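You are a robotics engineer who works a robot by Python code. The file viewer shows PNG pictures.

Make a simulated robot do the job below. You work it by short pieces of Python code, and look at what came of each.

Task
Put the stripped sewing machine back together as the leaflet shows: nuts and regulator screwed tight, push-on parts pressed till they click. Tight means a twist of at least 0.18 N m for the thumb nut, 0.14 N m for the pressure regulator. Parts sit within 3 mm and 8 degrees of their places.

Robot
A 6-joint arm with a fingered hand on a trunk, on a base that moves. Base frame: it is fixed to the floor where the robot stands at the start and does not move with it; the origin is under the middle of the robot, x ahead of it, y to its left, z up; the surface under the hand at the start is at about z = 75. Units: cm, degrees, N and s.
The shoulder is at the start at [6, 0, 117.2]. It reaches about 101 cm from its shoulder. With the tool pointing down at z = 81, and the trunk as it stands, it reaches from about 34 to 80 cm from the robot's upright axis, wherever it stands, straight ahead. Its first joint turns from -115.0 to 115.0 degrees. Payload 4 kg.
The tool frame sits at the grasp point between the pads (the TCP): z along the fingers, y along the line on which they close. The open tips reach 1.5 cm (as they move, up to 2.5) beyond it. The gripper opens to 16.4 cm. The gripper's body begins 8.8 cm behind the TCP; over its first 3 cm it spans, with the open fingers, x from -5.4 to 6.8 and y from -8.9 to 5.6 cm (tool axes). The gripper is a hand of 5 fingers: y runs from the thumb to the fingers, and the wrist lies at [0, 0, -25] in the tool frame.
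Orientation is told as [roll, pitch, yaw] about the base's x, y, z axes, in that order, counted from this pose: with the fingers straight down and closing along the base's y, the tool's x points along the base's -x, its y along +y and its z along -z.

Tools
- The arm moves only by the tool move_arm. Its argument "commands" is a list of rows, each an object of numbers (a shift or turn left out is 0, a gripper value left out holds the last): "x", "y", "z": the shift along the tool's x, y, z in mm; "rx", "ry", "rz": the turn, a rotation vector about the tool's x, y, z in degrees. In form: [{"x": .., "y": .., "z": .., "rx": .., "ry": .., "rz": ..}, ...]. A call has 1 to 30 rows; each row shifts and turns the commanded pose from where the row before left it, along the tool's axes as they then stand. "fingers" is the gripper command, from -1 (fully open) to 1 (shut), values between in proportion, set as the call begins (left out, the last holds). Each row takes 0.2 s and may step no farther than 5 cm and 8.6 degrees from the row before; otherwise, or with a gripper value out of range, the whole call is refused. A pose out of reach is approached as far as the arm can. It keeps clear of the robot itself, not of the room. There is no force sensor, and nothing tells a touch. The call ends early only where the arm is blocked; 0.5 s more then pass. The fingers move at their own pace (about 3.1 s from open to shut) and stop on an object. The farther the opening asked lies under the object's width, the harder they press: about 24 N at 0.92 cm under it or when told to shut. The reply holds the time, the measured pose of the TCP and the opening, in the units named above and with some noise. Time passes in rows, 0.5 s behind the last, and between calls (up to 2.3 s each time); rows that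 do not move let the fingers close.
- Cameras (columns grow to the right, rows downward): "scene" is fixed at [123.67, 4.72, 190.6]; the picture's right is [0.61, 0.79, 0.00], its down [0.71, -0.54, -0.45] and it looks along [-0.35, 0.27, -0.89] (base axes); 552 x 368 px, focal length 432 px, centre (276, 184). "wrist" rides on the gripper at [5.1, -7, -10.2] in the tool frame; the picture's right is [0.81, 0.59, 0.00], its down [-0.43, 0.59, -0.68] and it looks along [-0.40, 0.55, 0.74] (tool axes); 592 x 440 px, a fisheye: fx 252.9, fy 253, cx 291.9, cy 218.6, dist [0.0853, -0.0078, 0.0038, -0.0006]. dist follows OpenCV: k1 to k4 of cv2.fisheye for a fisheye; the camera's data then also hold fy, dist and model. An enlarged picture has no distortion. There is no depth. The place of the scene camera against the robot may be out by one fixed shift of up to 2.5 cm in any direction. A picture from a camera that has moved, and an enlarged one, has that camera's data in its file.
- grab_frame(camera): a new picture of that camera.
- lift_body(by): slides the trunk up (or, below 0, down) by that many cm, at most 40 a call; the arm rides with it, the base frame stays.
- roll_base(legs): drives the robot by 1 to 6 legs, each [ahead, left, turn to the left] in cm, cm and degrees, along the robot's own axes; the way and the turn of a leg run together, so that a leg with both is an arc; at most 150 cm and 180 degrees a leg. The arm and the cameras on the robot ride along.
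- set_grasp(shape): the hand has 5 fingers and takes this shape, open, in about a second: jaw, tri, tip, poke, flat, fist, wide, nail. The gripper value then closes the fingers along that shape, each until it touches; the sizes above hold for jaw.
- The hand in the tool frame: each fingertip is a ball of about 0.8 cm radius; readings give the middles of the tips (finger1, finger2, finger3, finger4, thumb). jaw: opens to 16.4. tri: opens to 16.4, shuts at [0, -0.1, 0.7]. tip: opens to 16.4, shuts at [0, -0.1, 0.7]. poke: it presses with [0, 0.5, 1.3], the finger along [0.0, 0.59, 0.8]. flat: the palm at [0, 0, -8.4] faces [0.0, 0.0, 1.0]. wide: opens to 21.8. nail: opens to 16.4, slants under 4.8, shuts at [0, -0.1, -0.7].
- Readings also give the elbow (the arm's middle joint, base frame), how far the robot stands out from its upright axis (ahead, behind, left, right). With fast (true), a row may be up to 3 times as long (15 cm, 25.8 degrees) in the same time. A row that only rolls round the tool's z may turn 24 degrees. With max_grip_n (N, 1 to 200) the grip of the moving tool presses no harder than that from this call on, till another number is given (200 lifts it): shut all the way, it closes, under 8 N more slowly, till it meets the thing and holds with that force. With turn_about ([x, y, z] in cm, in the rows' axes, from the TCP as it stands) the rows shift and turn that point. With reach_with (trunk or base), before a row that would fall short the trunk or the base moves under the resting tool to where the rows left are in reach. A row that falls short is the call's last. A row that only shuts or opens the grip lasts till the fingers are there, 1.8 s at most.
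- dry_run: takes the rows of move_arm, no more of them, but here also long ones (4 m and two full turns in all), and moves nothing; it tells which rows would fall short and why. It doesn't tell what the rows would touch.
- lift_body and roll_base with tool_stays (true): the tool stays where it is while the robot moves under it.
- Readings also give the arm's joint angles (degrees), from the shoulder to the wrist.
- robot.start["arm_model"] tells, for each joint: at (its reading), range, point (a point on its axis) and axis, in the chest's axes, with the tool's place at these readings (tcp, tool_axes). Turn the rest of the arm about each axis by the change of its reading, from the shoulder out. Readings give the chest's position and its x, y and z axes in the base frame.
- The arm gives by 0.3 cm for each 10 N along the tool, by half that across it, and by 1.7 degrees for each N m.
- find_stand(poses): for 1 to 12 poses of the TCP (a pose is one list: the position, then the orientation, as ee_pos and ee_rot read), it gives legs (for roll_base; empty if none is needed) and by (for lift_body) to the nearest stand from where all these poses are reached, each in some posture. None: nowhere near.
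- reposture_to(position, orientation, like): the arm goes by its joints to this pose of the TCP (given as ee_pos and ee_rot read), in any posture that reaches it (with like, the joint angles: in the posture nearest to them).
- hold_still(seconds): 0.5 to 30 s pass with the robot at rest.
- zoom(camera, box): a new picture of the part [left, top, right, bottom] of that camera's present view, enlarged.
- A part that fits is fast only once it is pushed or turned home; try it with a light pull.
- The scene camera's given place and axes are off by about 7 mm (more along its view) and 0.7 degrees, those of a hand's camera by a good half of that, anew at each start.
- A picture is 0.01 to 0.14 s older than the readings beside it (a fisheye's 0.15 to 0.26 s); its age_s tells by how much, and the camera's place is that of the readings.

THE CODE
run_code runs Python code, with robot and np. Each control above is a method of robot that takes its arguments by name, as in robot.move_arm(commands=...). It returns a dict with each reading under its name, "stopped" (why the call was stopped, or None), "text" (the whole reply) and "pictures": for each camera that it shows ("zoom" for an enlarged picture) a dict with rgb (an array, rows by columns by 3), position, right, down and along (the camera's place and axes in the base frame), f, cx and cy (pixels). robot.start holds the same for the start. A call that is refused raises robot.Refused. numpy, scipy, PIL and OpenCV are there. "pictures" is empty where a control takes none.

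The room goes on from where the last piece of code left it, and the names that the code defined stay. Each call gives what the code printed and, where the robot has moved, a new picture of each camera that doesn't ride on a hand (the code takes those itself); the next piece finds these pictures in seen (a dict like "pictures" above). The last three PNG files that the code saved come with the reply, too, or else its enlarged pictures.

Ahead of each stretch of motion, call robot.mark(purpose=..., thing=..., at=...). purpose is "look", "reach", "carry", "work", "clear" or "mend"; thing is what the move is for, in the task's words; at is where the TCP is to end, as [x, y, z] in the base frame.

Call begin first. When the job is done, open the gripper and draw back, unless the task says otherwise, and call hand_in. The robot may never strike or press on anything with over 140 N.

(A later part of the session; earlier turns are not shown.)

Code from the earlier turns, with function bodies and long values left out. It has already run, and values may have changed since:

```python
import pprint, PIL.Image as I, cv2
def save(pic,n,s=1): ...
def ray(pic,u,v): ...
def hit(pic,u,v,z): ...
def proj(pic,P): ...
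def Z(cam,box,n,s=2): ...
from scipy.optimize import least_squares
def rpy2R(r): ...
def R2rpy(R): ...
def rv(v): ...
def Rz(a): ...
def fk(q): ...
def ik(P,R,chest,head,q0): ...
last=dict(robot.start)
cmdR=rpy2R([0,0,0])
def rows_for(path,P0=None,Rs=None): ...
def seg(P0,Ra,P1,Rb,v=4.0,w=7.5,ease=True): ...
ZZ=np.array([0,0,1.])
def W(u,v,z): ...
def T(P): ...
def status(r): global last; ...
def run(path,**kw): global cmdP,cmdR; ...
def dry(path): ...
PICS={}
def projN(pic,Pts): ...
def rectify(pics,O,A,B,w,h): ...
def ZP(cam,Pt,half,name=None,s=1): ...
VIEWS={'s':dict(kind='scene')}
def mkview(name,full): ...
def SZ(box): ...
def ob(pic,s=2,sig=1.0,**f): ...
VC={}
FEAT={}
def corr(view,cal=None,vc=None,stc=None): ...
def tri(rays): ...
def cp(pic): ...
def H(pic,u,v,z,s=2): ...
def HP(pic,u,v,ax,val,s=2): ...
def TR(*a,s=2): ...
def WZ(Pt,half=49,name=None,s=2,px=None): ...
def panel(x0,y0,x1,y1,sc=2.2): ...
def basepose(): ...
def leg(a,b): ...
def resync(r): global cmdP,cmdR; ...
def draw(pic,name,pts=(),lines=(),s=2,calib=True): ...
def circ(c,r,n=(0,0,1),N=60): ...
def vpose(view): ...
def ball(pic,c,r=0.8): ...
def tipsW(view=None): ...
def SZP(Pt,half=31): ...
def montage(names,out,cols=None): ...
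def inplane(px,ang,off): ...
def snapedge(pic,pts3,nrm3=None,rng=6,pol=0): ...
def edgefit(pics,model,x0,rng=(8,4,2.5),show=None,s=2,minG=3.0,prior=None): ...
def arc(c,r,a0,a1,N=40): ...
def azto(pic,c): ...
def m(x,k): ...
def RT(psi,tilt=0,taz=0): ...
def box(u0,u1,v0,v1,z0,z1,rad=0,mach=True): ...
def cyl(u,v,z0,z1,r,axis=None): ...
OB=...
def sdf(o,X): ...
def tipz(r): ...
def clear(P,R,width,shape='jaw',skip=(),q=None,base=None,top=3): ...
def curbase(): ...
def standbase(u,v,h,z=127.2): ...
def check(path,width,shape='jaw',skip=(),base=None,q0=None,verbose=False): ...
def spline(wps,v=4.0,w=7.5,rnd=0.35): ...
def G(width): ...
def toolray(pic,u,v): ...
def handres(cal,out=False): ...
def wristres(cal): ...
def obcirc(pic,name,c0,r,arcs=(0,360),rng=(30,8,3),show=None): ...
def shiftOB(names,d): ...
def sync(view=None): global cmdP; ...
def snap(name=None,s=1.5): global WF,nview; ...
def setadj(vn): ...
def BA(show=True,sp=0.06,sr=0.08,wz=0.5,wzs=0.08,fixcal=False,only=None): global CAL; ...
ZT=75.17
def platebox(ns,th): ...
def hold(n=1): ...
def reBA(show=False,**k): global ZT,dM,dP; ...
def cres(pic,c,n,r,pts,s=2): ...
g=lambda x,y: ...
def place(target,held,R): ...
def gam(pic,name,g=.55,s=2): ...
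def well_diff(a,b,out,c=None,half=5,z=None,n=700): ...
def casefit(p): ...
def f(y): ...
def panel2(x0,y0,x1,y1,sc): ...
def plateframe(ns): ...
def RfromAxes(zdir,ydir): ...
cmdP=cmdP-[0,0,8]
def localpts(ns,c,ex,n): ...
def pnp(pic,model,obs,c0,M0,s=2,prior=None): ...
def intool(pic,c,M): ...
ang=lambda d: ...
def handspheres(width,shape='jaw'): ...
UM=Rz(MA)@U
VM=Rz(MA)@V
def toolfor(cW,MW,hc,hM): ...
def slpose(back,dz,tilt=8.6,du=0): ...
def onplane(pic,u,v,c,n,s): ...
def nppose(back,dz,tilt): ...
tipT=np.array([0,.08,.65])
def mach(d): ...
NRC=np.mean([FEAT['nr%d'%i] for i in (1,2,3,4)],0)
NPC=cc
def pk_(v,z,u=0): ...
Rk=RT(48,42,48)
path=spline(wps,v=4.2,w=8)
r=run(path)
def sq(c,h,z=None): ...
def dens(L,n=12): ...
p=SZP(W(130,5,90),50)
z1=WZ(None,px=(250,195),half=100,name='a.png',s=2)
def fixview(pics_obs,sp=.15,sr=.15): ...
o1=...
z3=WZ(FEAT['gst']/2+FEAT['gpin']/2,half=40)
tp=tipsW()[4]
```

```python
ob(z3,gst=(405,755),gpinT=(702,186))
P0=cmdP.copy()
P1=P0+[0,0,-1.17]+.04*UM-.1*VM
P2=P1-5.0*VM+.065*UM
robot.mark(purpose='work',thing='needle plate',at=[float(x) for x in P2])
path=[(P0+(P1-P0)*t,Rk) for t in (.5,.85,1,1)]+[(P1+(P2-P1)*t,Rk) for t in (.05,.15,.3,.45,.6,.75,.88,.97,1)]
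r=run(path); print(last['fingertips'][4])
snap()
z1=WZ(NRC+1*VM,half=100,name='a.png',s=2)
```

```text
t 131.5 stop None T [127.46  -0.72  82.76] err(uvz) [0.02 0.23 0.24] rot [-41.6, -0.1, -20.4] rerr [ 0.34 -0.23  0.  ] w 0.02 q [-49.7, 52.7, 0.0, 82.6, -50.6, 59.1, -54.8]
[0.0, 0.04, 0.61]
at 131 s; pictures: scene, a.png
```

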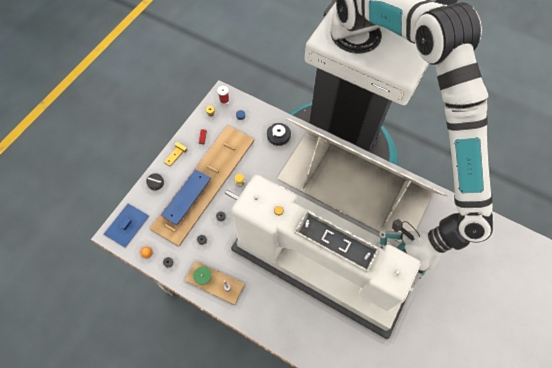

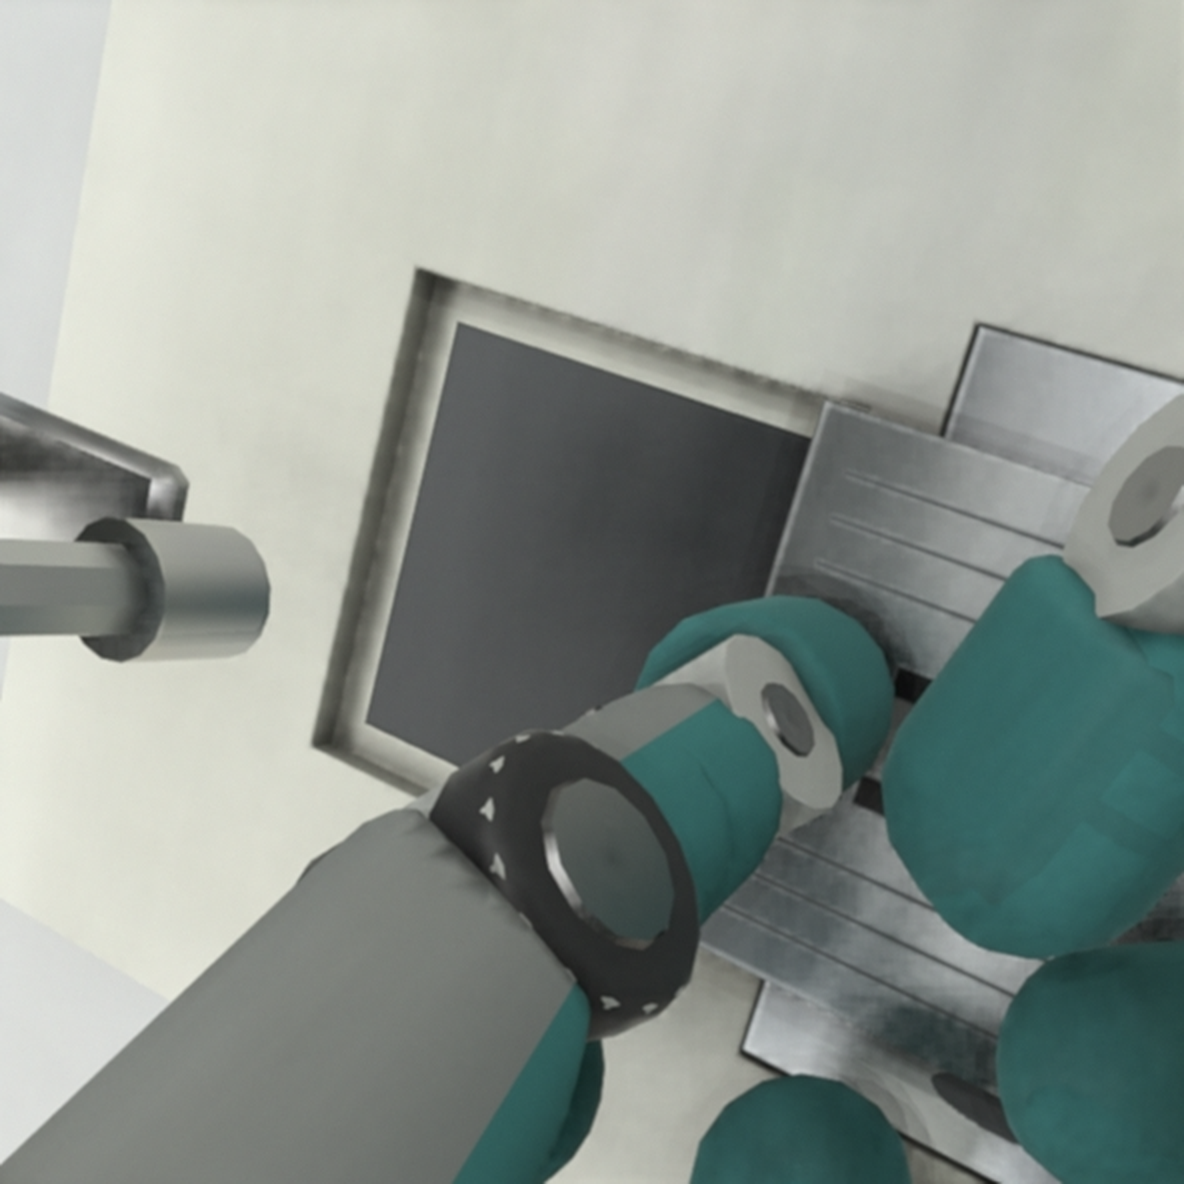

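```python
o1=dict(nd2=(458,322),nd3=(366,723),nr2=(416,266),nr3=(312,745),wl2=(977,322),wl3=(741,1053))
fixview([(z1,o1)])
tp=tipsW()[4]; print('tip',mach(tp-NRC),'cmd tip',mach(cmdP+cmdR@tipT-NRC))
for uv in ((826,402),(1086,487),(765,592),(702,944),(925,1062)): print(mach(onplane(z1,*uv,NRC+[0,0,.4],ZZ,2)-NRC))
save(WF,'a.png',2)
z2=WZ(NRC+4*VM-2.5*UM,half=45,name='b.png',s=1.5)
```

```text
fix [-0.04  0.03  0.01] [ 0.05 -0.03  0.04] res mm [0.17 0.14 0.15 0.14 0.24 0.07]
tip [-0.    3.79  1.1 ] cmd tip [0.01 3.55 0.83]
[-2.96  2.7   0.4 ]
[-2.94  5.51  0.4 ]
[-0.94  2.66  0.4 ]
[2.96 3.15 0.4 ]
[3.05 5.94 0.4 ]
at 131 s; pictures: a.png, b.png
```

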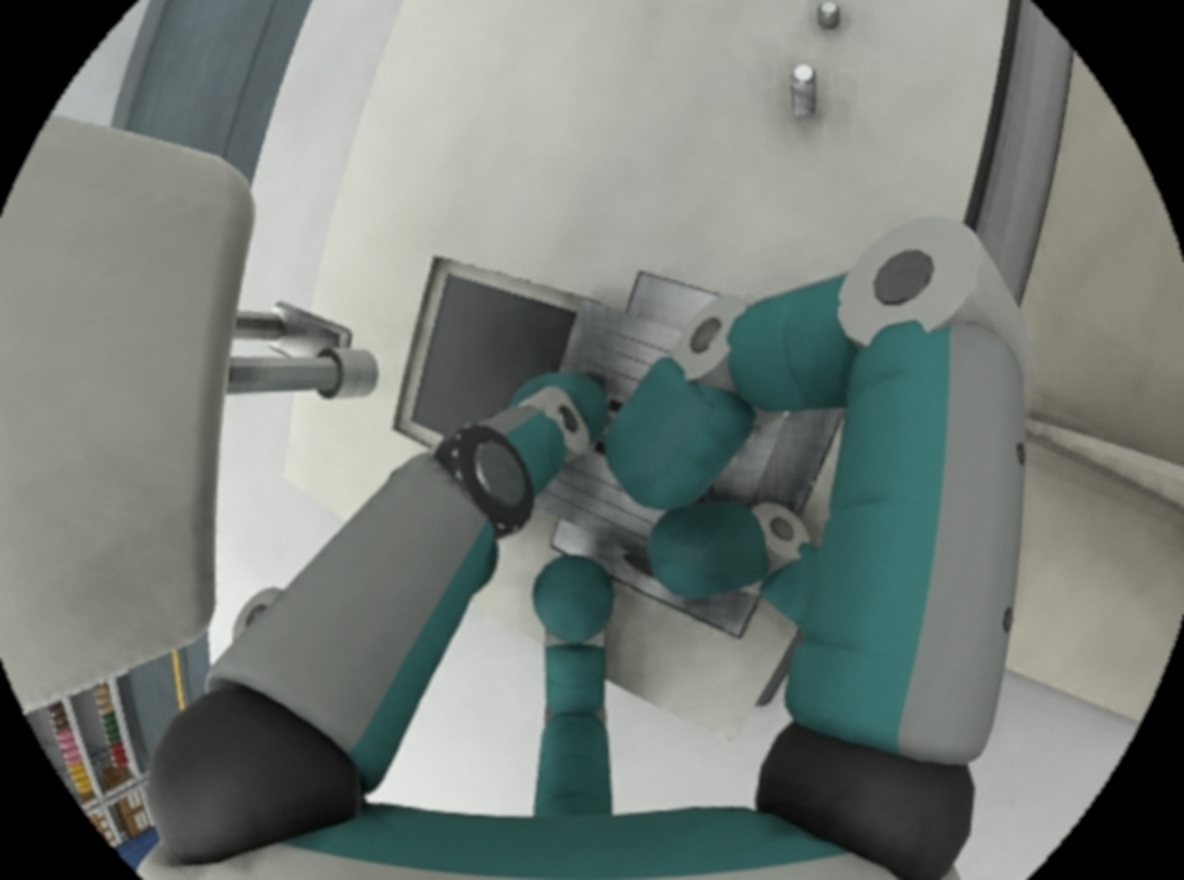

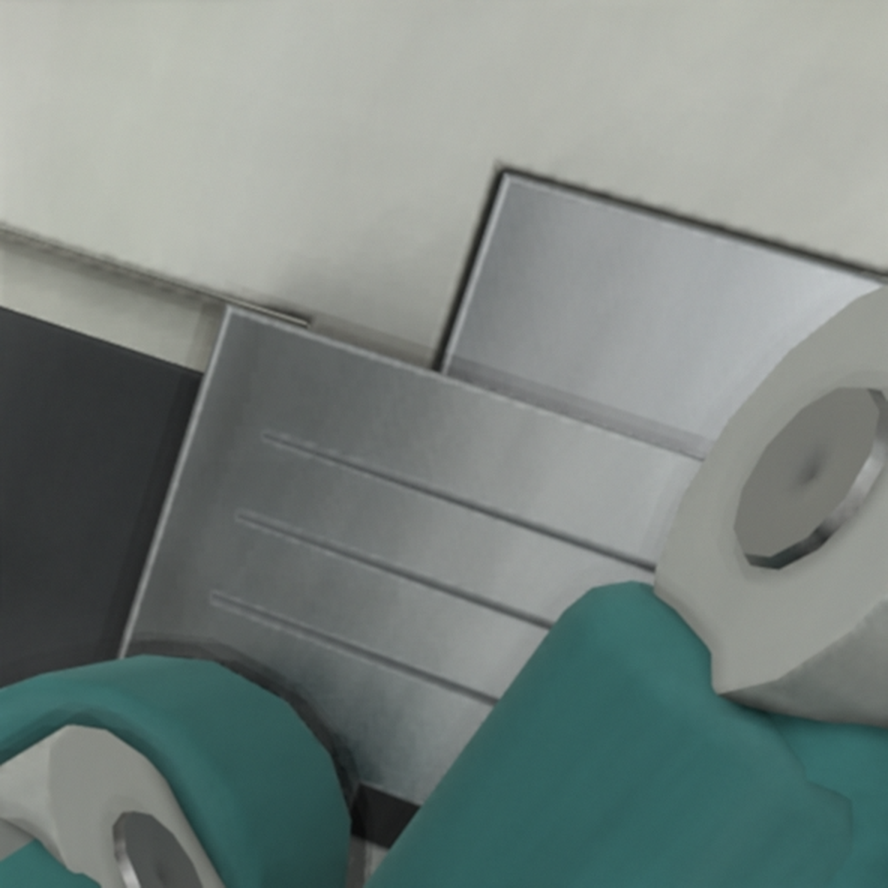

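```python
off=np.array([0,.15,.17])   # true tip minus commanded tip, machine axes
def pk2(u,v,z): 
    a=np.array([u,v,z])-off; return (NRC+a[0]*UM+a[1]*VM+[0,0,a[2]]-Rk@tipT,Rk)
wps=[pk2(0,4.2,2.0),pk2(.15,9.3,2.0),pk2(.15,9.85,1.5),pk2(.15,9.8,.86)]
path=spline(wps,v=2.2)
path+=[pk2(.15,v,.86) for v in (9.7,9.4,9.0,8.5,8.0,7.7)]
check(path,0,'poke')
robot.mark(purpose='work',thing='needle plate',at=[float(x) for x in path[-1][0]])
r=run(path); print(last['fingertips'][4])
snap()
z1=WZ(NRC+3*VM,half=110,name='a.png',s=2)
```

```text
ikerr 0.00 q end [-53.  51.   0.  88. -51.  59. -50.] j6 [59. 60.] maxstep 3.0 [(0.1, 'bed', 'f3'), (1.6, 'head', 'f4'), (1.7, 'leaf', 'wrist'), (2.2, 'gusB2', 'f1')]
t 134.2 stop None T [127.42   3.42  82.67] err(uvz) [-0.12  0.37  0.29] rot [-41.6, -0.3, -20.3] rerr [ 0.27 -0.42  0.1 ] w 0.02 q [-52.7, 49.6, 0.0, 88.9, -50.7, 58.5, -50.1]
[-0.02, 0.15, 0.68]
at 134 s; pictures: scene, a.png
```

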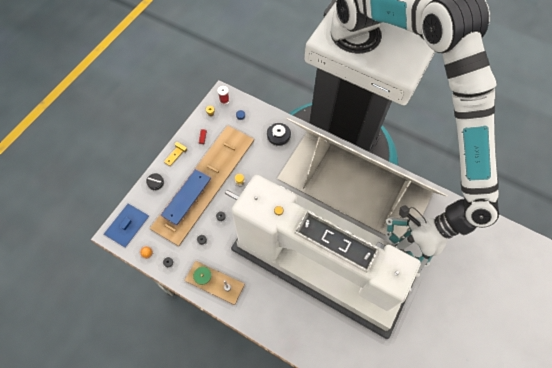

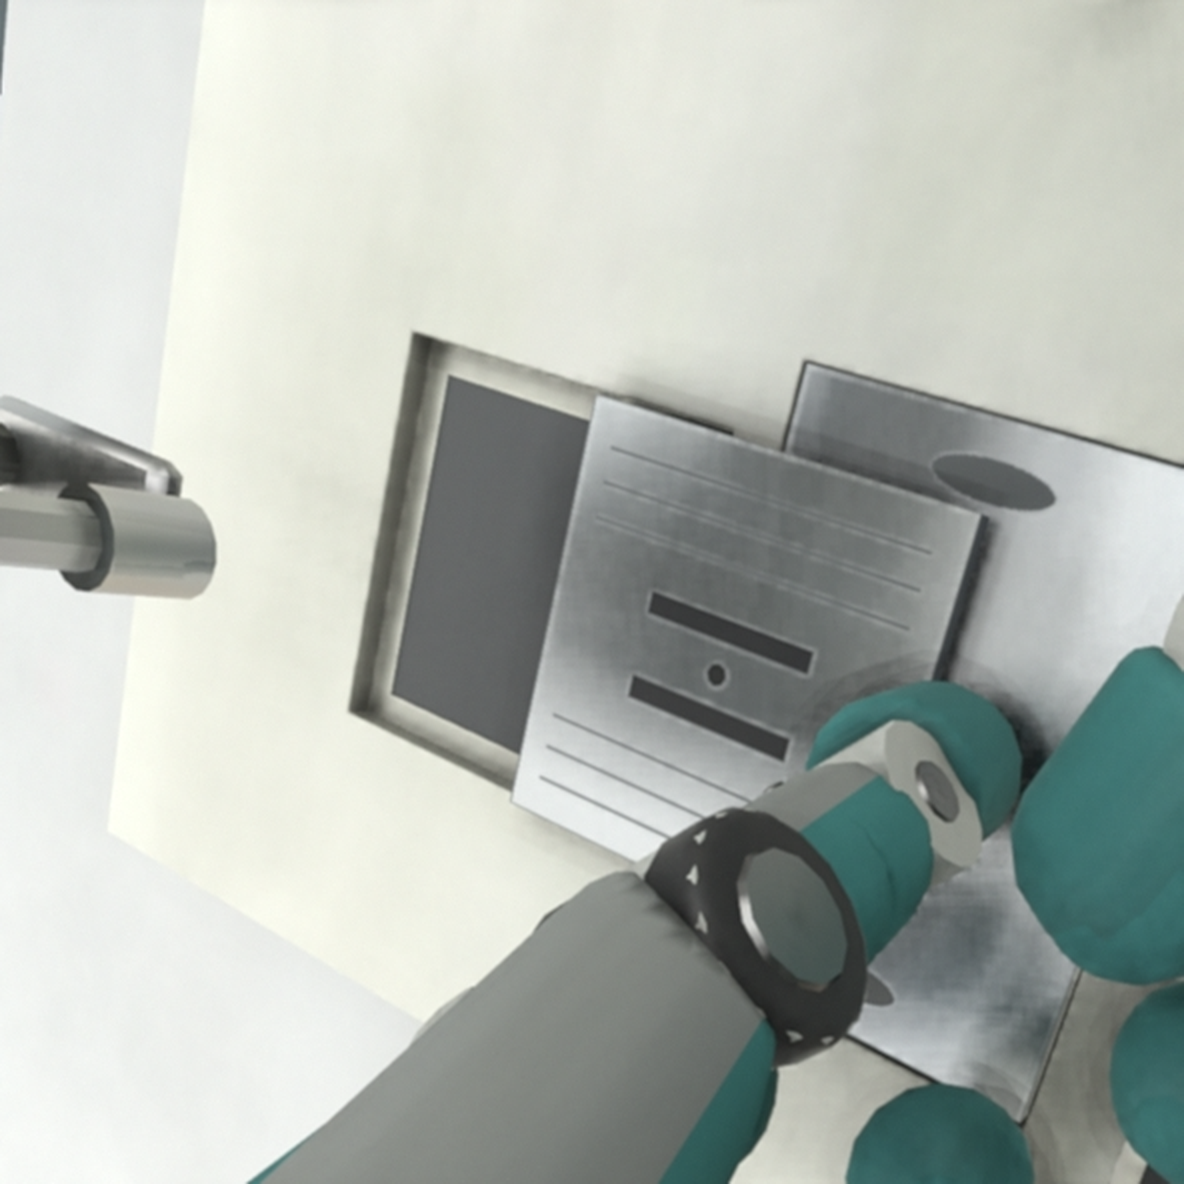

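```python
o1=dict(nd2=(449,376),nd3=(391,695),nr2=(412,330),nr3=(348,712),wl2=(805,360),wl4=(1027,1128))
fixview([(z1,o1)])
tp=tipsW()[4]; print('tip',mach(tp-NRC),'cmd tip',mach(cmdP+cmdR@tipT-NRC))
for uv in ((596,395),(982,516),(511,799),(632,862),(717,675)): print(mach(onplane(z1,*uv,NRC+[0,0,.4],ZZ,2)-NRC))
```

```text
fix [ 0.01 -0.05 -0.02] [ 0.1  -0.   -0.05] res mm [0.11 0.03 0.23 0.12 0.2  0.13]
tip [0.16 7.84 0.87] cmd tip [0.15 7.55 0.69]
[-2.94  1.01  0.4 ]
[-2.94  7.02  0.4 ]
[2.98 1.02 0.4 ]
[3.03 3.38 0.4 ]
[0.04 3.99 0.4 ]
at 134 s; pictures: none, as the robot has not moved
```

```python
path=[pk2(.15-.03*t,7.7-2.7*t,.86) for t in (.08,.25,.45,.65,.82,.94,1)]
robot.mark(purpose='work',thing='needle plate',at=[float(x) for x in path[-1][0]])
r=run(path); print(last['fingertips'][4])
snap()
z1=WZ(NRC+1*VM,half=100,name='a.png',s=2)
```

```text
t 136.0 stop None T [127.41   0.8   82.81] err(uvz) [-0.12  0.45  0.43] rot [-41.4, -0.3, -20.3] rerr [ 0.46 -0.49  0.1 ] w 0.02 q [-50.7, 51.5, 0.0, 84.8, -50.5, 58.6, -53.3]
[0.0, 0.06, 0.61]
at 136 s; pictures: scene, a.png
```

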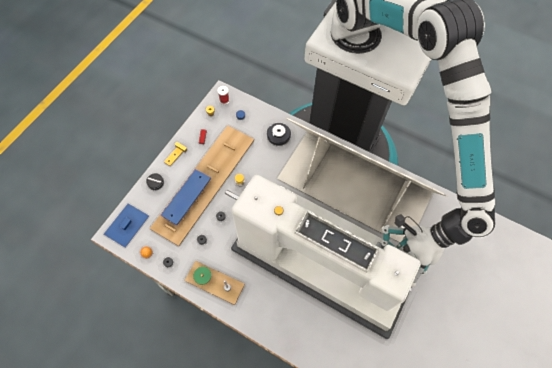

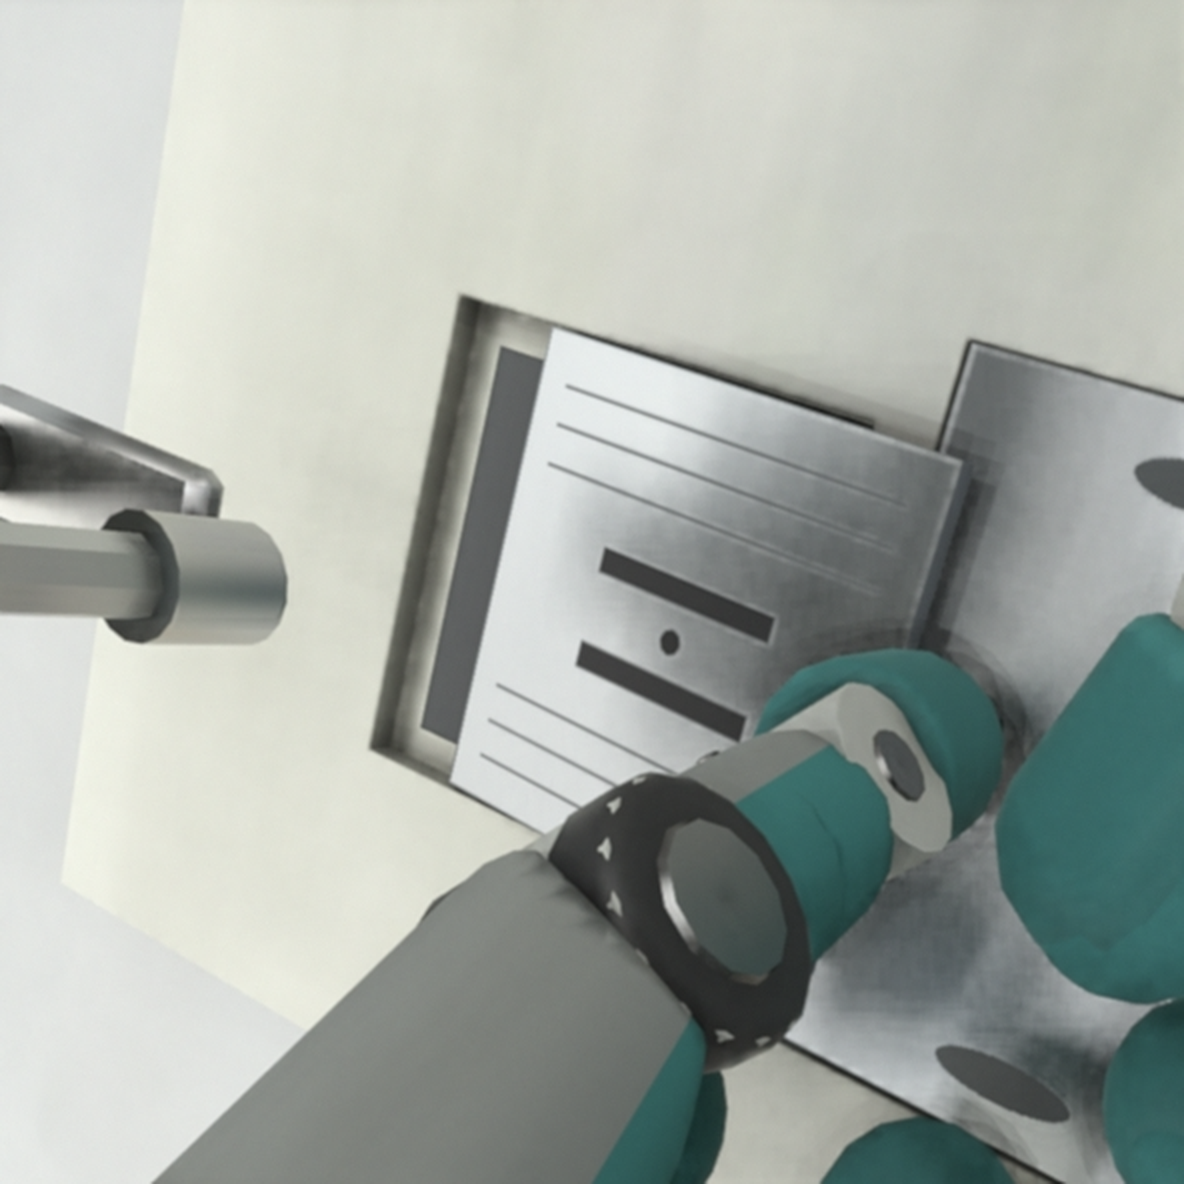

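```python
o1=dict(nd2=(501,346),nd3=(421,728),nr2=(459,292),nr3=(369,748),wl2=(969,339),nr1=(875,421))
fixview([(z1,o1)])
tp=tipsW()[4]; print('tip',mach(tp-NRC),'cmd tip',mach(cmdP+cmdR@tipT-NRC))
for uv,z in (((554,327),-.05),((963,461),.55),((450,783),-.05),((670,642),.25)): print(mach(onplane(z1,*uv,NRC+[0,0,z],ZZ,2)-NRC))
P_,R_=vpose(WF['view'])
print(clear(P_,R_,0,'poke',top=5), T(OB['bed'][1])[2]+OB['bed'][3][2]+OB['bed'][4])
save(WF,'a.png',2)
p=SZP(W(130,3,85),35); save(p,'b.png',2)
```

```text
fix [ 0.08  0.01 -0.01] [ 0.05 -0.04  0.06] res mm [0.09 0.08 0.19 0.07 0.31 0.12]
tip [0.16 5.22 1.08] cmd tip [0.12 4.85 0.69]
[-2.99 -1.54 -0.05]
[-2.92  4.42  0.55]
[ 3.01 -1.61 -0.05]
[0.04 1.37 0.25]
[(0.5, 'bed', 'f3'), (2.4, 'head', 'f4'), (2.9, 'leaf', 'wrist'), (3.2, 'foot', 'f4'), (5.0, 'plate', 'f2')] 80.78576817595018
at 136 s; pictures: a.png, b.png
```

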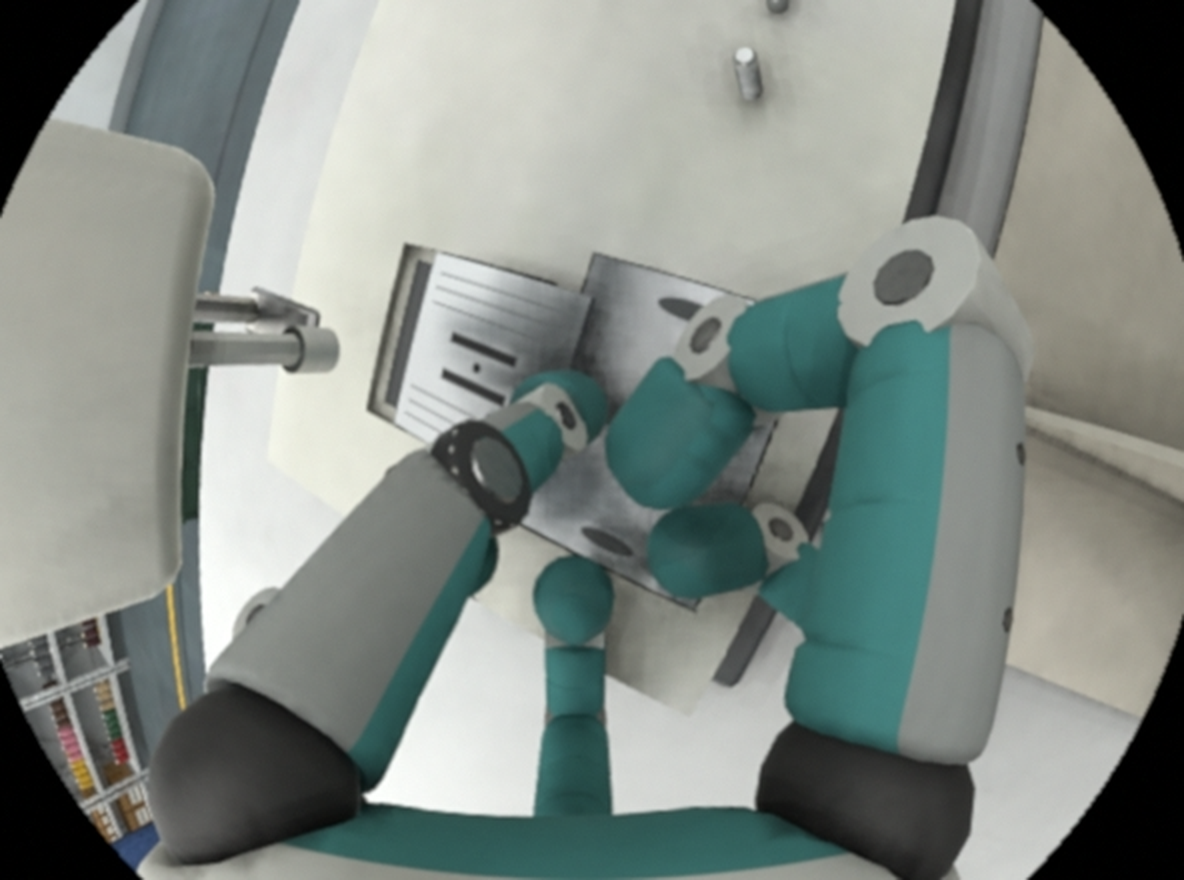

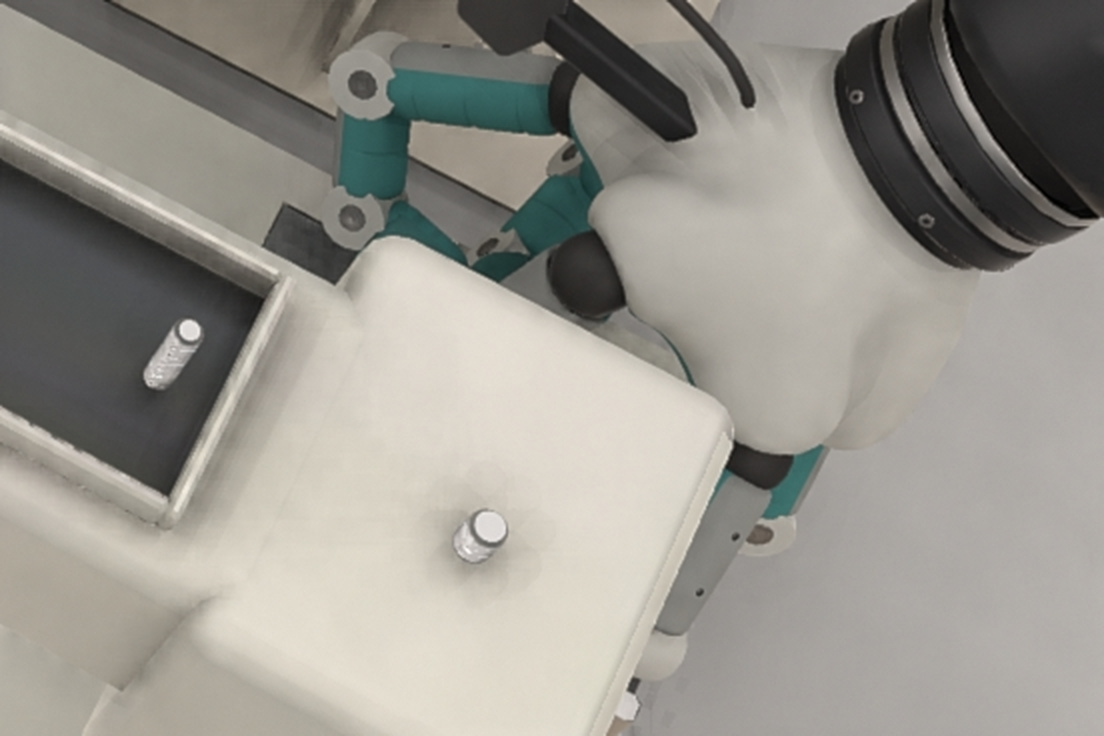

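```python
o=OB['bed']; OB['bed']=(o[0],o[1]+[0,0,.18],o[2],o[3]+[0,0,.18],o[4])
Rk0=Rk; Rk=RT(48,38.5,48); off=np.array([0,.25,.17])
path=spline([pk2(.14,5.15,.95),pk2(.12,3.7,.95)],v=.45,w=2)
print(len(path)); check(path,0,'poke')
for v in (3,2.4): print(clear(*pk2(.1,v,.9),0,'poke',top=5))
robot.mark(purpose='work',thing='needle plate',at=[float(x) for x in path[-1][0]])
r=run(path); print(last['fingertips'][4])
snap()
z1=WZ(NRC+1*VM,half=100,name='a.png',s=2)
```

```text
6
ikerr 0.00 q end [-49.  53.   0.  82. -47.  58. -58.] j6 [57. 59.] maxstep 2.0 [(-0.2, 'bed', 'f3'), (1.6, 'head', 'palm'), (1.8, 'foot', 'f5'), (1.8, 'leaf', 'forearm')]
[(-0.1, 'bed', 'tip5'), (1.0, 'head', 'palm'), (1.1, 'foot', 'f5'), (3.6, 'leaf', 'wrist'), (4.8, 'plate', 'tip5')]
[(-0.1, 'bed', 'tip5'), (0.4, 'head', 'palm'), (0.5, 'foot', 'f5'), (3.9, 'leaf', 'wrist'), (4.6, 'arm', 'cam')]
t 137.6 stop None T [127.51  -0.83  82.53] err(uvz) [-0.02  0.24  0.04] rot [-38.3, -0.1, -20.3] rerr [ 0.15 -0.16  0.1 ] w 0.02 q [-48.6, 51.9, 0.0, 82.7, -47.5, 57.0, -57.7]
[0.02, 0.0, 0.66]
at 138 s; pictures: scene, a.png
```

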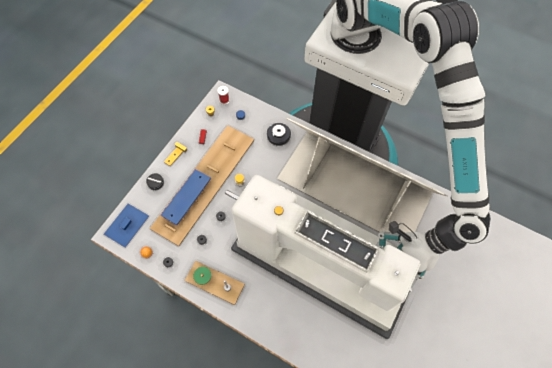

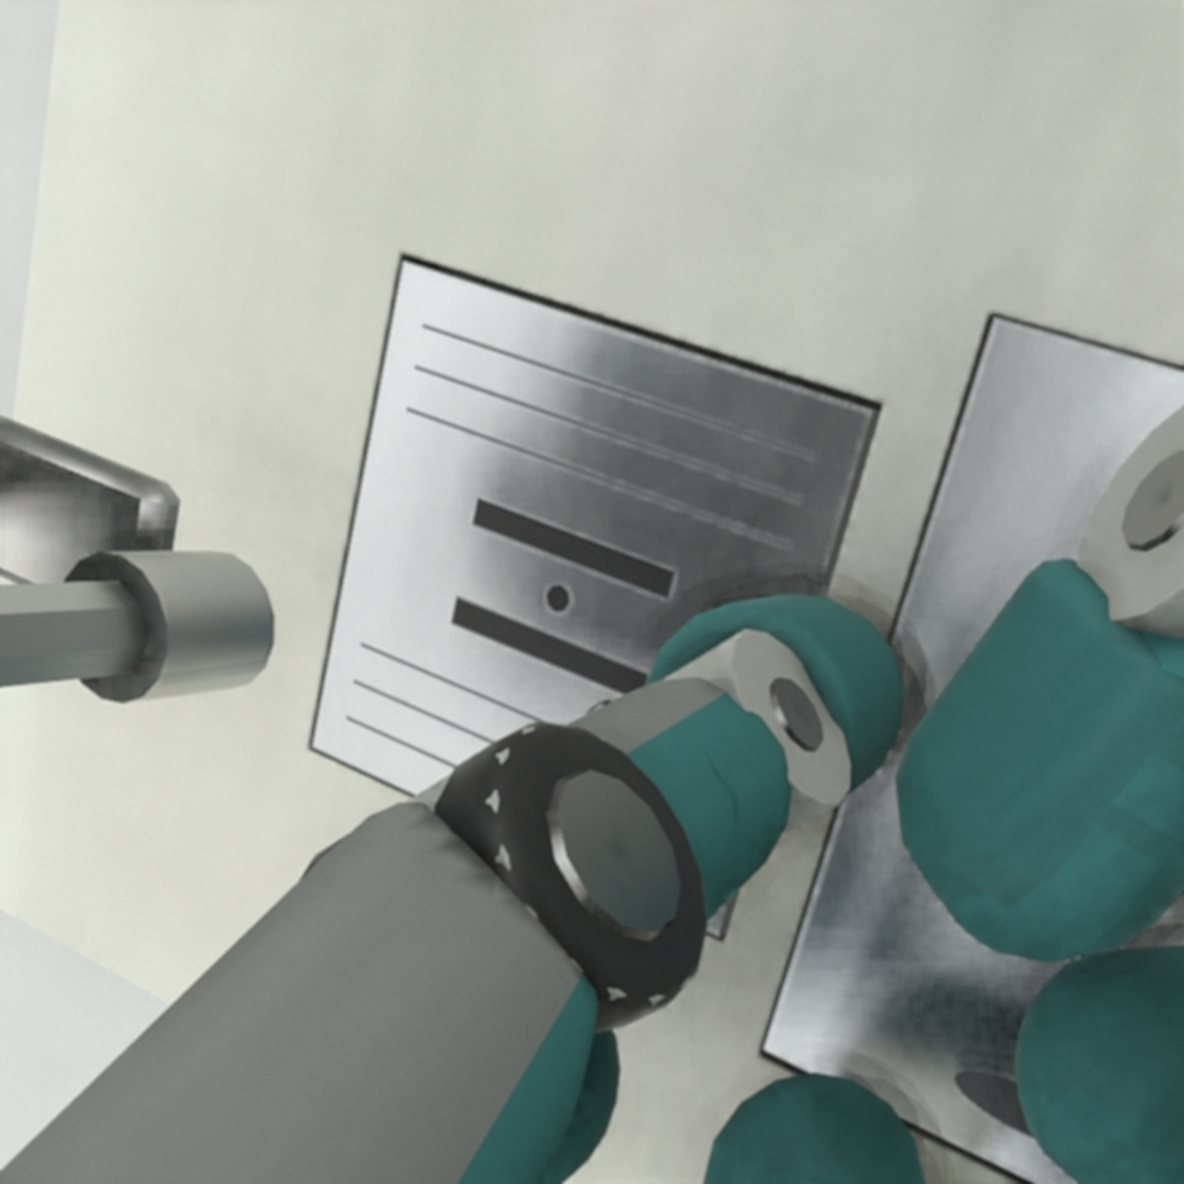

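```python
z2=WZ(NRC+3.5*VM-2.5*UM,half=30,name='a.png',s=1.5)
print([k for k in PICS][:80])
import os; print(sorted(os.listdir('.')))
```

```text
['w0_full', 'w0_a', 'w0_b', 'w0_c', 'w0_d', 'w0_e', 'w1_full', 'w1_front', 'w1_a', 'w1_b', 's_rob', 'w0_C', 'w0_A', 'sA', 'sB', 'sC', 'sD', 'sE', 'w1_leg', 'w2_full', 'w2_front', 'w3_full', 's_hand', 'w3_a', 'w3_b', 'w3_c', 'w3_d', 'w3_e', 'w3_f', 's_tips', 'w3_t2', 'w3_t4', 'w3_t0', 'w4_full', 's_arm', 'w4_a', 'w4_b', 'w4_c', 'w5_full', 'w6_full', 'w7_full', 'w8_full', 'w9_full', 'w10_full', 'w11_full', 'w12_full', 'w13_full', 'w14_full', 'w15_full', 'w16_full', 'case_before', 'w17_full', 'w18_full', 'w19_full', 'w20_full', 'w21_full', 'w22_full', 'w23_full', 'w24_full', 'w25_full', 'w26_full', 'w27_full', 'w28_full', 'w29_full', 'w30_full', 'w31_full', 'w32_full', 'w33_full', 'w34_full', 'w35_full', 'w36_full', 'w37_full', 'w38_full', 'w39_full', 'w40_full', 'w41_full', 'w42_full', 'w43_full', 'w44_full']
['.link', '.mark', '.new', '.shown', 'a.png', 'b.png', 'c.png', 'now.json', 'pics', 'printed.txt']
at 138 s; pictures: a.png
```

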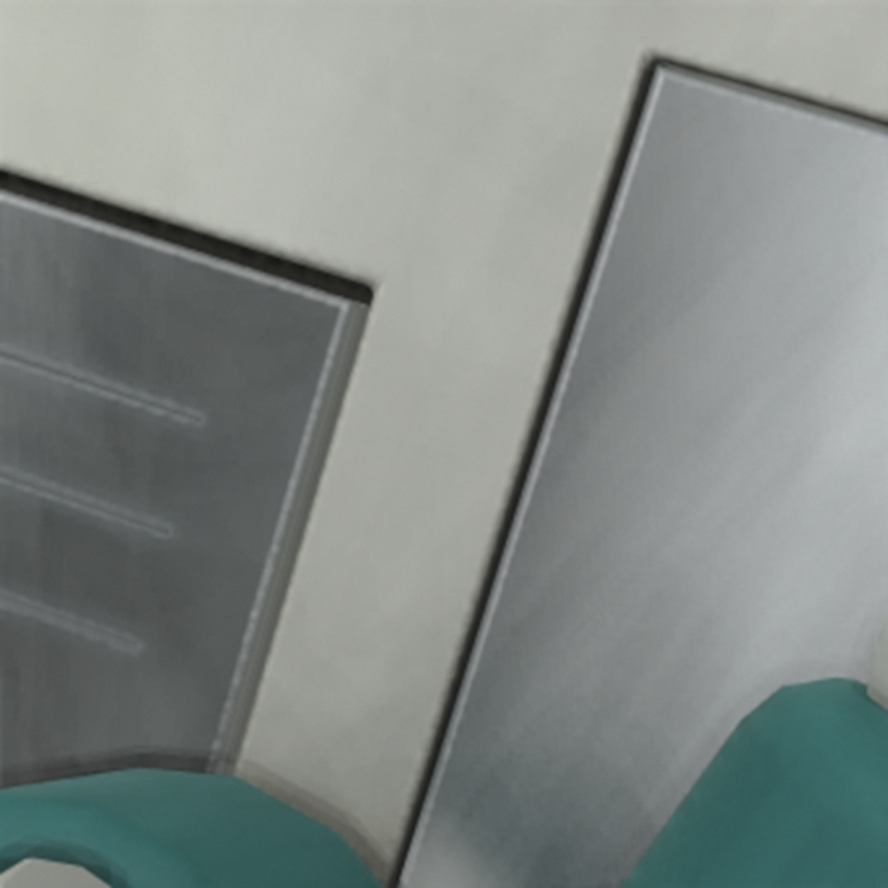

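```python
o1=dict(nr2=(401,252),nr3=(308,749),wl2=(991,313),nr1=(882,403),wl3=(759,1053))
fixview([(z1,o1)])
tp=tipsW()[4]; print('tip',mach(tp-NRC),'cmd tip',mach(cmdP+cmdR@tipT-NRC), 'cam',mach(cp(z1)['position']-NRC))
for z in (-.05,.4):
    print(z,[mach(onplane(z2,*uv,NRC+[0,0,z],ZZ,1.5)-NRC) for uv in ((345,303),(212,772))], mach(onplane(z1,558,598,NRC+[0,0,z/2-.025],ZZ,2)-NRC), mach(onplane(z1,404,261,NRC+[0,0,-.05],ZZ,2)-NRC))
print([mach(onplane(z2,*uv,NRC,ZZ,1.5)-NRC) for uv in ((374,285),(372,302),(238,772))])
z3=WZ(NRC-3*VM-2.5*UM,half=30,name='a.png',s=1.2)
```

```text
fix [ 0.   -0.    0.01] [0.03 0.   0.02] res mm [0.14 0.14 0.24 0.1  0.14]
tip [0.   3.64 0.84] cmd tip [0.12 3.45 0.78] cam [-3.17  7.78 12.7 ]
-0.05 [array([-2.94,  2.92, -0.05]), array([-1.  ,  2.94, -0.05])] [ 0.05 -0.08 -0.05] [-2.96 -3.03 -0.05]
0.4 [array([-2.95,  3.09,  0.4 ]), array([-1.08,  3.11,  0.4 ])] [-0.    0.06  0.17] [-2.96 -3.03 -0.05]
[array([-3.04,  3.03,  0.  ]), array([-2.98,  3.05,  0.  ]), array([-1.05,  3.07,  0.  ])]
at 138 s; pictures: a.png
```

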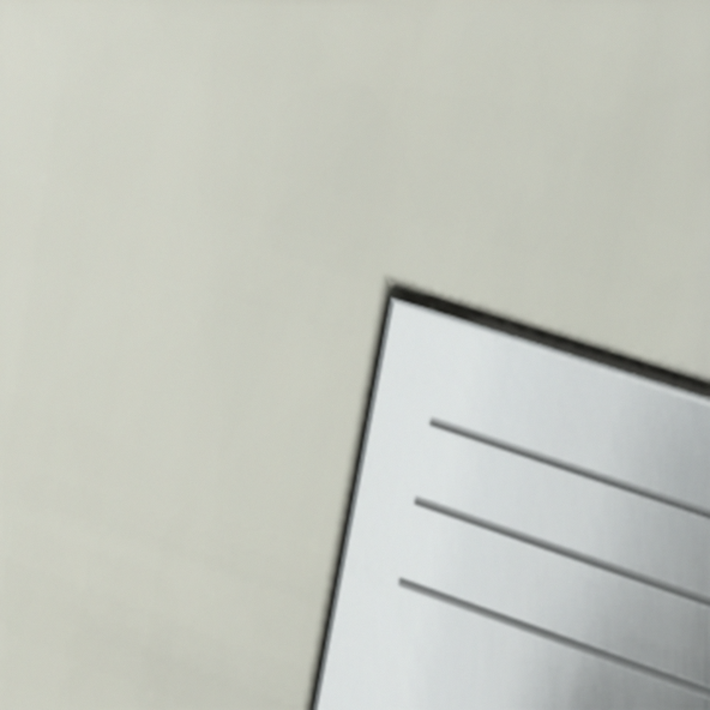

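```python
try:
    im=panel2(0,0,1600,1150,1.1); I.fromarray(im).save('a.png')
except Exception as e: print(e)
```

```text
at 138 s; pictures: a.png
```

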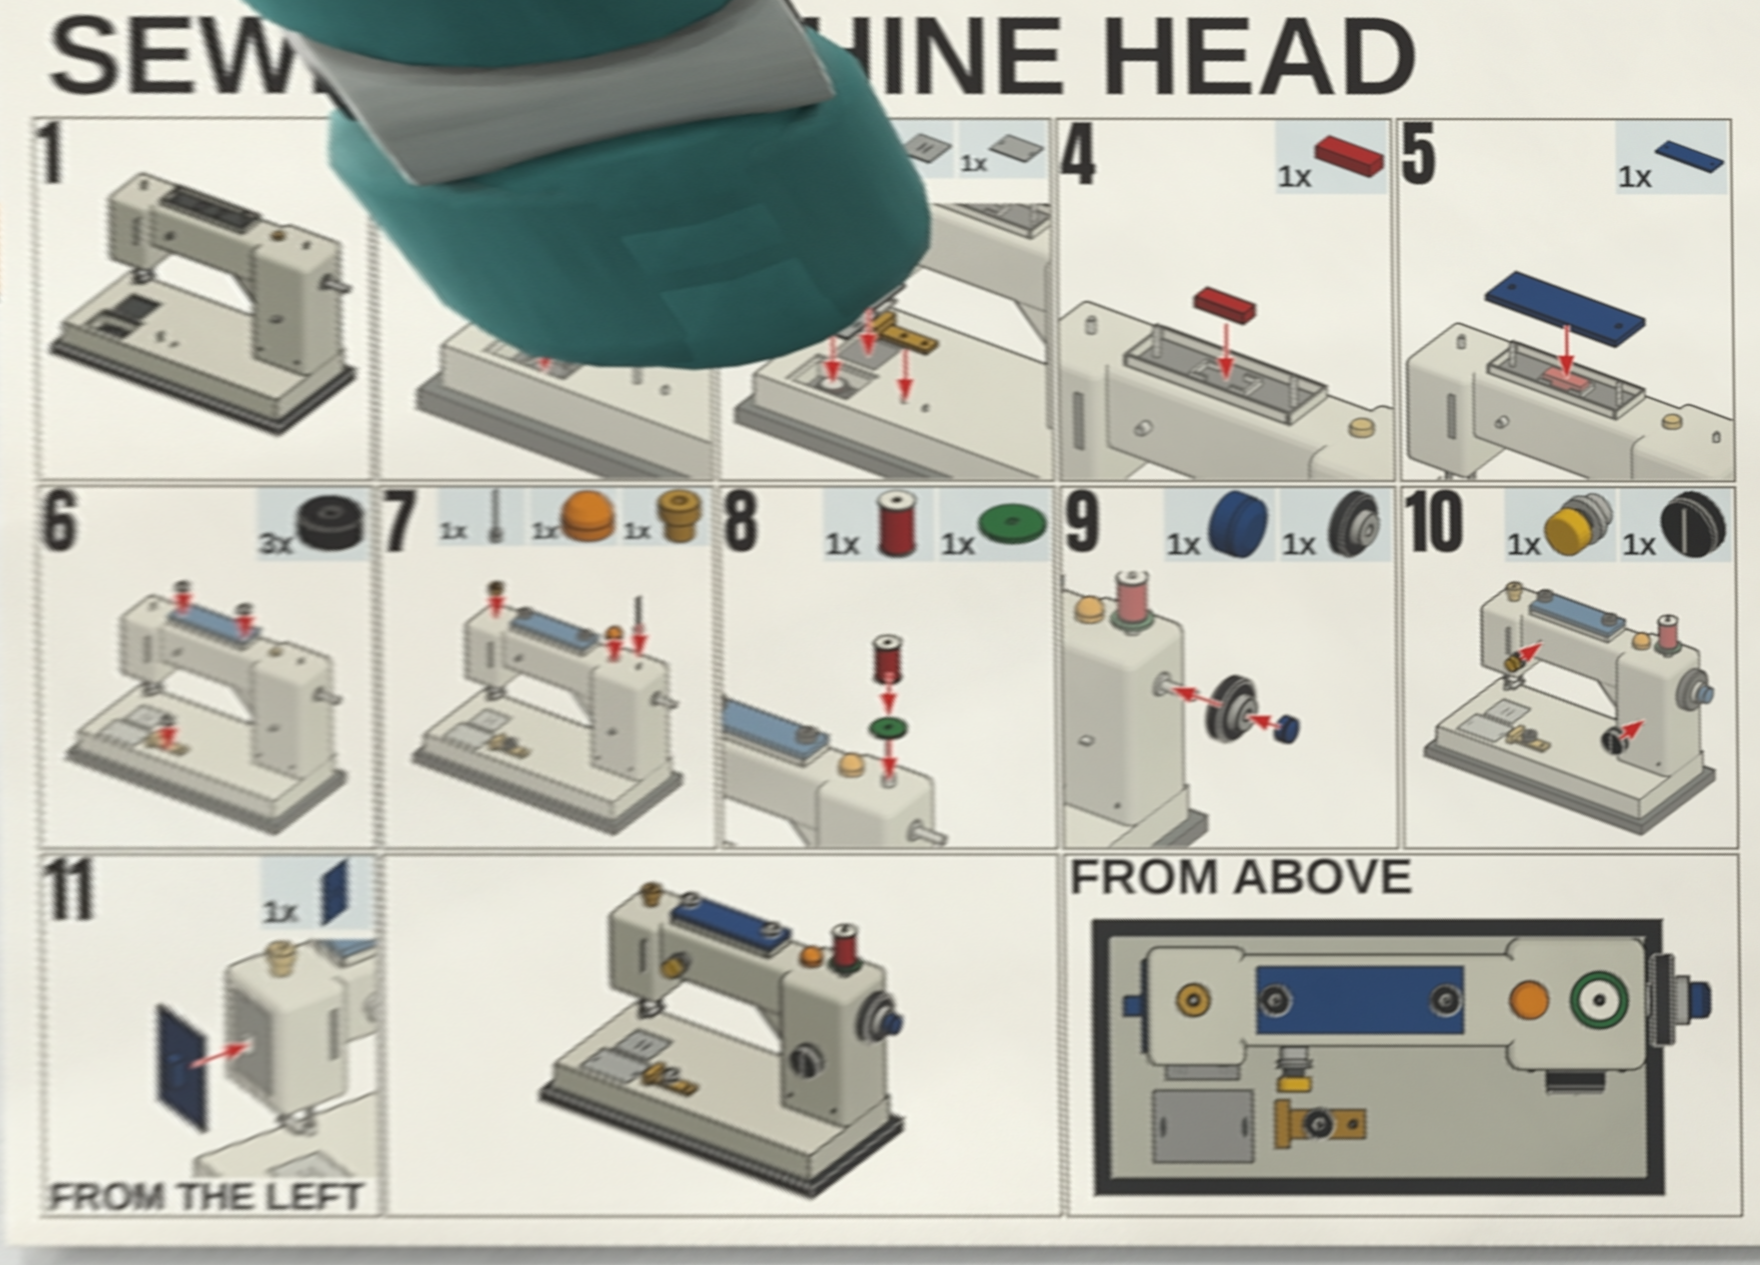

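```python
for n in ('pillar','arm','head','tray','plate','foot','gstud','gpin','tstud','dshaft','shaft','p_guide','p_guide2','p_red','table','p_rack','p_dial','p_ten'):
    o=OB[n]; print(n,T(o[1]),np.round(o[3],2),o[4])
print(ZT,{k:T(FEAT[k]) for k in ('g1','g2','gf1','gf2','gf3','gf4','gst','gpin','stA','stB','stR','tr1','tr2','tr4','boss','spst')})
off=np.array([-.05,.2,.08])
press=[pk2(.05,3.7,1.15),pk2(.05,3.2,1.25),pk2(.05,2.75,1.1),pk2(.05,2.7,.75),pk2(.05,2.7,.5),pk2(.05,2.7,.5),pk2(.05,2.8,1.0),pk2(.05,3.3,1.6)]
check(press,0,'poke',skip=('bed',))
wps=(press[-1],pk2(-.5,7.0,3.0),(W(122,6.2,88),RT(42,6,60)),(W(110,6.3,90),RT(36)),(W(86,6.3,90),RT(36)),(W(66,3,87),RT(5)),(W(58.4,1.1,83),RT(-4)))
path=spline(wps,v=4.6,w=8)
check(path,0,'poke',q0=None,verbose=True); print(len(path))
```

```text
pillar [96.59 -8.58 90.09] [ 4.75  4.55 11.7 ] 1
arm [112.14  -8.72  98.49] [11.3  3.   3.6] 0.7
head [127.43  -8.12  96.55] [3.45 4.38 5.7 ] 0.8
tray [114.24  -8.69 103.29] [8.3 2.8 0.9] 0
plate [112.54  -3.82  75.44] [23.4  11.2   0.85] 0
foot [127.24  -6.92  88.01] [0.9 2.8 3.1] 0
gstud [117.64   1.57  81.44] 1.05 0.35
gpin [114.79   1.57  80.91] 0.52 0.3
tstud [120.29  -4.82  97.99] [0.45 0.7  0.5 ] 0
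dshaft [96.54 -2.88 90.84] [0.5  0.95 0.45] 0
shaft [88.64 -9.08 97.09] [2.  0.1 0.1] 0.5
p_guide [58.6   4.1  75.71] [2.1  0.6  0.81] 0
p_guide2 [58.4   0.45 75.16] [1.2  3.05 0.26] 0
p_red [61.89 10.7  75.44] [1.6  2.25 0.55] 0
table [122.94   0.75  73.29] [69.05 32.15  1.6 ] 0
p_rack [71.34 -0.75 75.33] [ 4.8  18.8   0.41] 0
p_dial [59.09 -9.35 75.94] 1.05 2.4
p_ten [80.39  3.35 76.74] 1.85 1.5
74.89729793617094 {'g1': array([58.38,  1.07, 75.56]), 'g2': array([58.22, -1.73, 75.57]), 'gf1': array([60.73,  4.54, 76.72]), 'gf2': array([60.64,  3.43, 76.68]), 'gf3': array([56.55,  3.57, 76.51]), 'gf4': array([56.66,  4.7 , 76.51]), 'gst': array([117.67,   1.8 ,  82.81]), 'gpin': array([114.9 ,   1.82,  81.64]), 'stA': array([107.27,  -8.64, 106.07]), 'stB': array([121.24,  -8.5 , 106.1 ]), 'stR': array([127.89,  -8.43, 104.39]), 'tr1': array([105.96,  -5.95, 104.1 ]), 'tr2': array([122.56,  -5.79, 104.24]), 'tr4': array([105.99, -11.53, 104.17]), 'boss': array([100.38,  -8.65, 103.54]), 'spst': array([ 94.55,  -8.67, 103.79])}
ikerr 0.00 q end [-48.  52.   0.  81. -47.  58. -59.] j6 [58. 58.] maxstep 1.0 [(0.7, 'head', 'f5'), (0.9, 'foot', 'f5'), (2.0, 'leaf', 'forearm'), (4.5, 'plate', 'tip5')]
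[127.18   0.67  84.03] [-50.  49.   0.  86. -47.  58. -57.] 0.0 [(1.1, 'head', 'f4'), (1.5, 'bed', 'tip5')]
[126.02   2.99  85.25] [-49.  43.   0.  92. -42.  54. -60.] 0.0 [(0.3, 'leaf', 'wrist'), (0.7, 'head', 'f4')]
[124.86   3.92  86.05] [-46.  39.   0.  96. -33.  50. -66.] 0.0 [(0.9, 'head', 'f4'), (1.6, 'leaf', 'wrist')]
[123.69   4.85  86.84] [-42.  35.   0.  99. -24.  47. -75.] 0.0 [(1.3, 'head', 'f4'), (2.7, 'foot', 'f4')]
[121.9    5.74  87.71] [-38.  31.   0. 102. -13.  45. -85.] 0.0 [(1.3, 'gusB3', 'f2'), (1.6, 'head', 'f4')]
[117.83   6.23  88.69] [-32.  27.   0. 107.  -5.  45. -94.] 0.0 [(2.1, 'leaf', 'palm'), (2.7, 'gusB4', 'f2')]
[113.36   6.27  89.43] [-27.  24.   0. 110.  -2.  45. -99.] 0.0 [(2.0, 'leaf', 'palm'), (3.4, 'arm', 'f4')]
[108.86   6.29  89.86] [ -21.   22.    0.  113.   -1.   45. -104.] 0.0 [(2.0, 'leaf', 'palm'), (3.3, 'arm', 'f4')]
[104.34   6.3   90.  ] [ -16.   20.    0.  116.   -0.   45. -109.] 0.0 [(1.9, 'leaf', 'palm'), (3.3, 'arm', 'f4')]
[99.82  6.3  90.  ] [ -11.   18.    0.  118.   -0.   44. -115.] 0.0 [(1.3, 'pillar', 'f4'), (1.9, 'leaf', 'palm')]
[95.29  6.3  90.  ] [  -5.   17.    0.  119.   -0.   44. -120.] 0.0 [(1.2, 'pillar', 'f4'), (1.8, 'leaf', 'palm')]
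[90.77  6.27 89.97] [   1.   17.    0.  120.   -0.   43. -126.] 0.0 [(1.2, 'pillar', 'f4'), (1.8, 'leaf', 'palm')]
[86.26  6.04 89.76] [   7.   18.    0.  119.   -0.   43. -129.] 0.0 [(2.6, 'leaf', 'palm'), (2.6, 'pillar', 'f4')]
[81.78  5.56 89.33] [  12.   20.    0.  117.   -0.   44. -130.] 0.0 [(5.2, 'leaf', 'f2'), (6.9, 'pillar', 'f4')]
[77.35  4.87 88.7 ] [  17.   23.    0.  113.   -0.   44. -129.] 0.0 [(8.2, 'pillar', 'f3'), (8.8, 'leaf', 'f2')]
[72.94  4.14 88.04] [  22.   26.    0.  109.   -0.   45. -127.] 0.0 [(9.8, 'p_ten', 'tip5'), (10.3, 'p_cover', 'tip5')]
[68.53  3.41 87.33] [  26.   30.    0.  105.   -0.   46. -124.] 0.0 [(9.3, 'p_cover', 'tip5'), (10.1, 'p_rack', 'tip5')]
[64.28  2.56 86.05] [  29.   34.    0.   99.   -0.   47. -122.] 0.0 [(8.4, 'p_cover', 'tip5'), (8.8, 'p_guide', 'tip5')]
[60.35  1.59 84.03] [  32.   40.    0.   93.   -0.   47. -120.] 0.0 [(6.3, 'p_guide', 'tip5'), (7.2, 'p_guide2', 'tip5')]
[58.4  1.1 83. ] [  34.   43.    0.   89.   -0.   48. -119.] 0.0 [(5.5, 'p_guide', 'tip5'), (6.1, 'p_guide2', 'tip5')]
ikerr 0.00 q end [  34.   43.    0.   89.   -0.   48. -119.] j6 [43. 58.] maxstep 11.0 [(0.3, 'leaf', 'wrist'), (0.7, 'head', 'f4'), (1.2, 'pillar', 'f4'), (1.3, 'gusB3', 'f2')]
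20
at 138 s; pictures: none, as the robot has not moved
```

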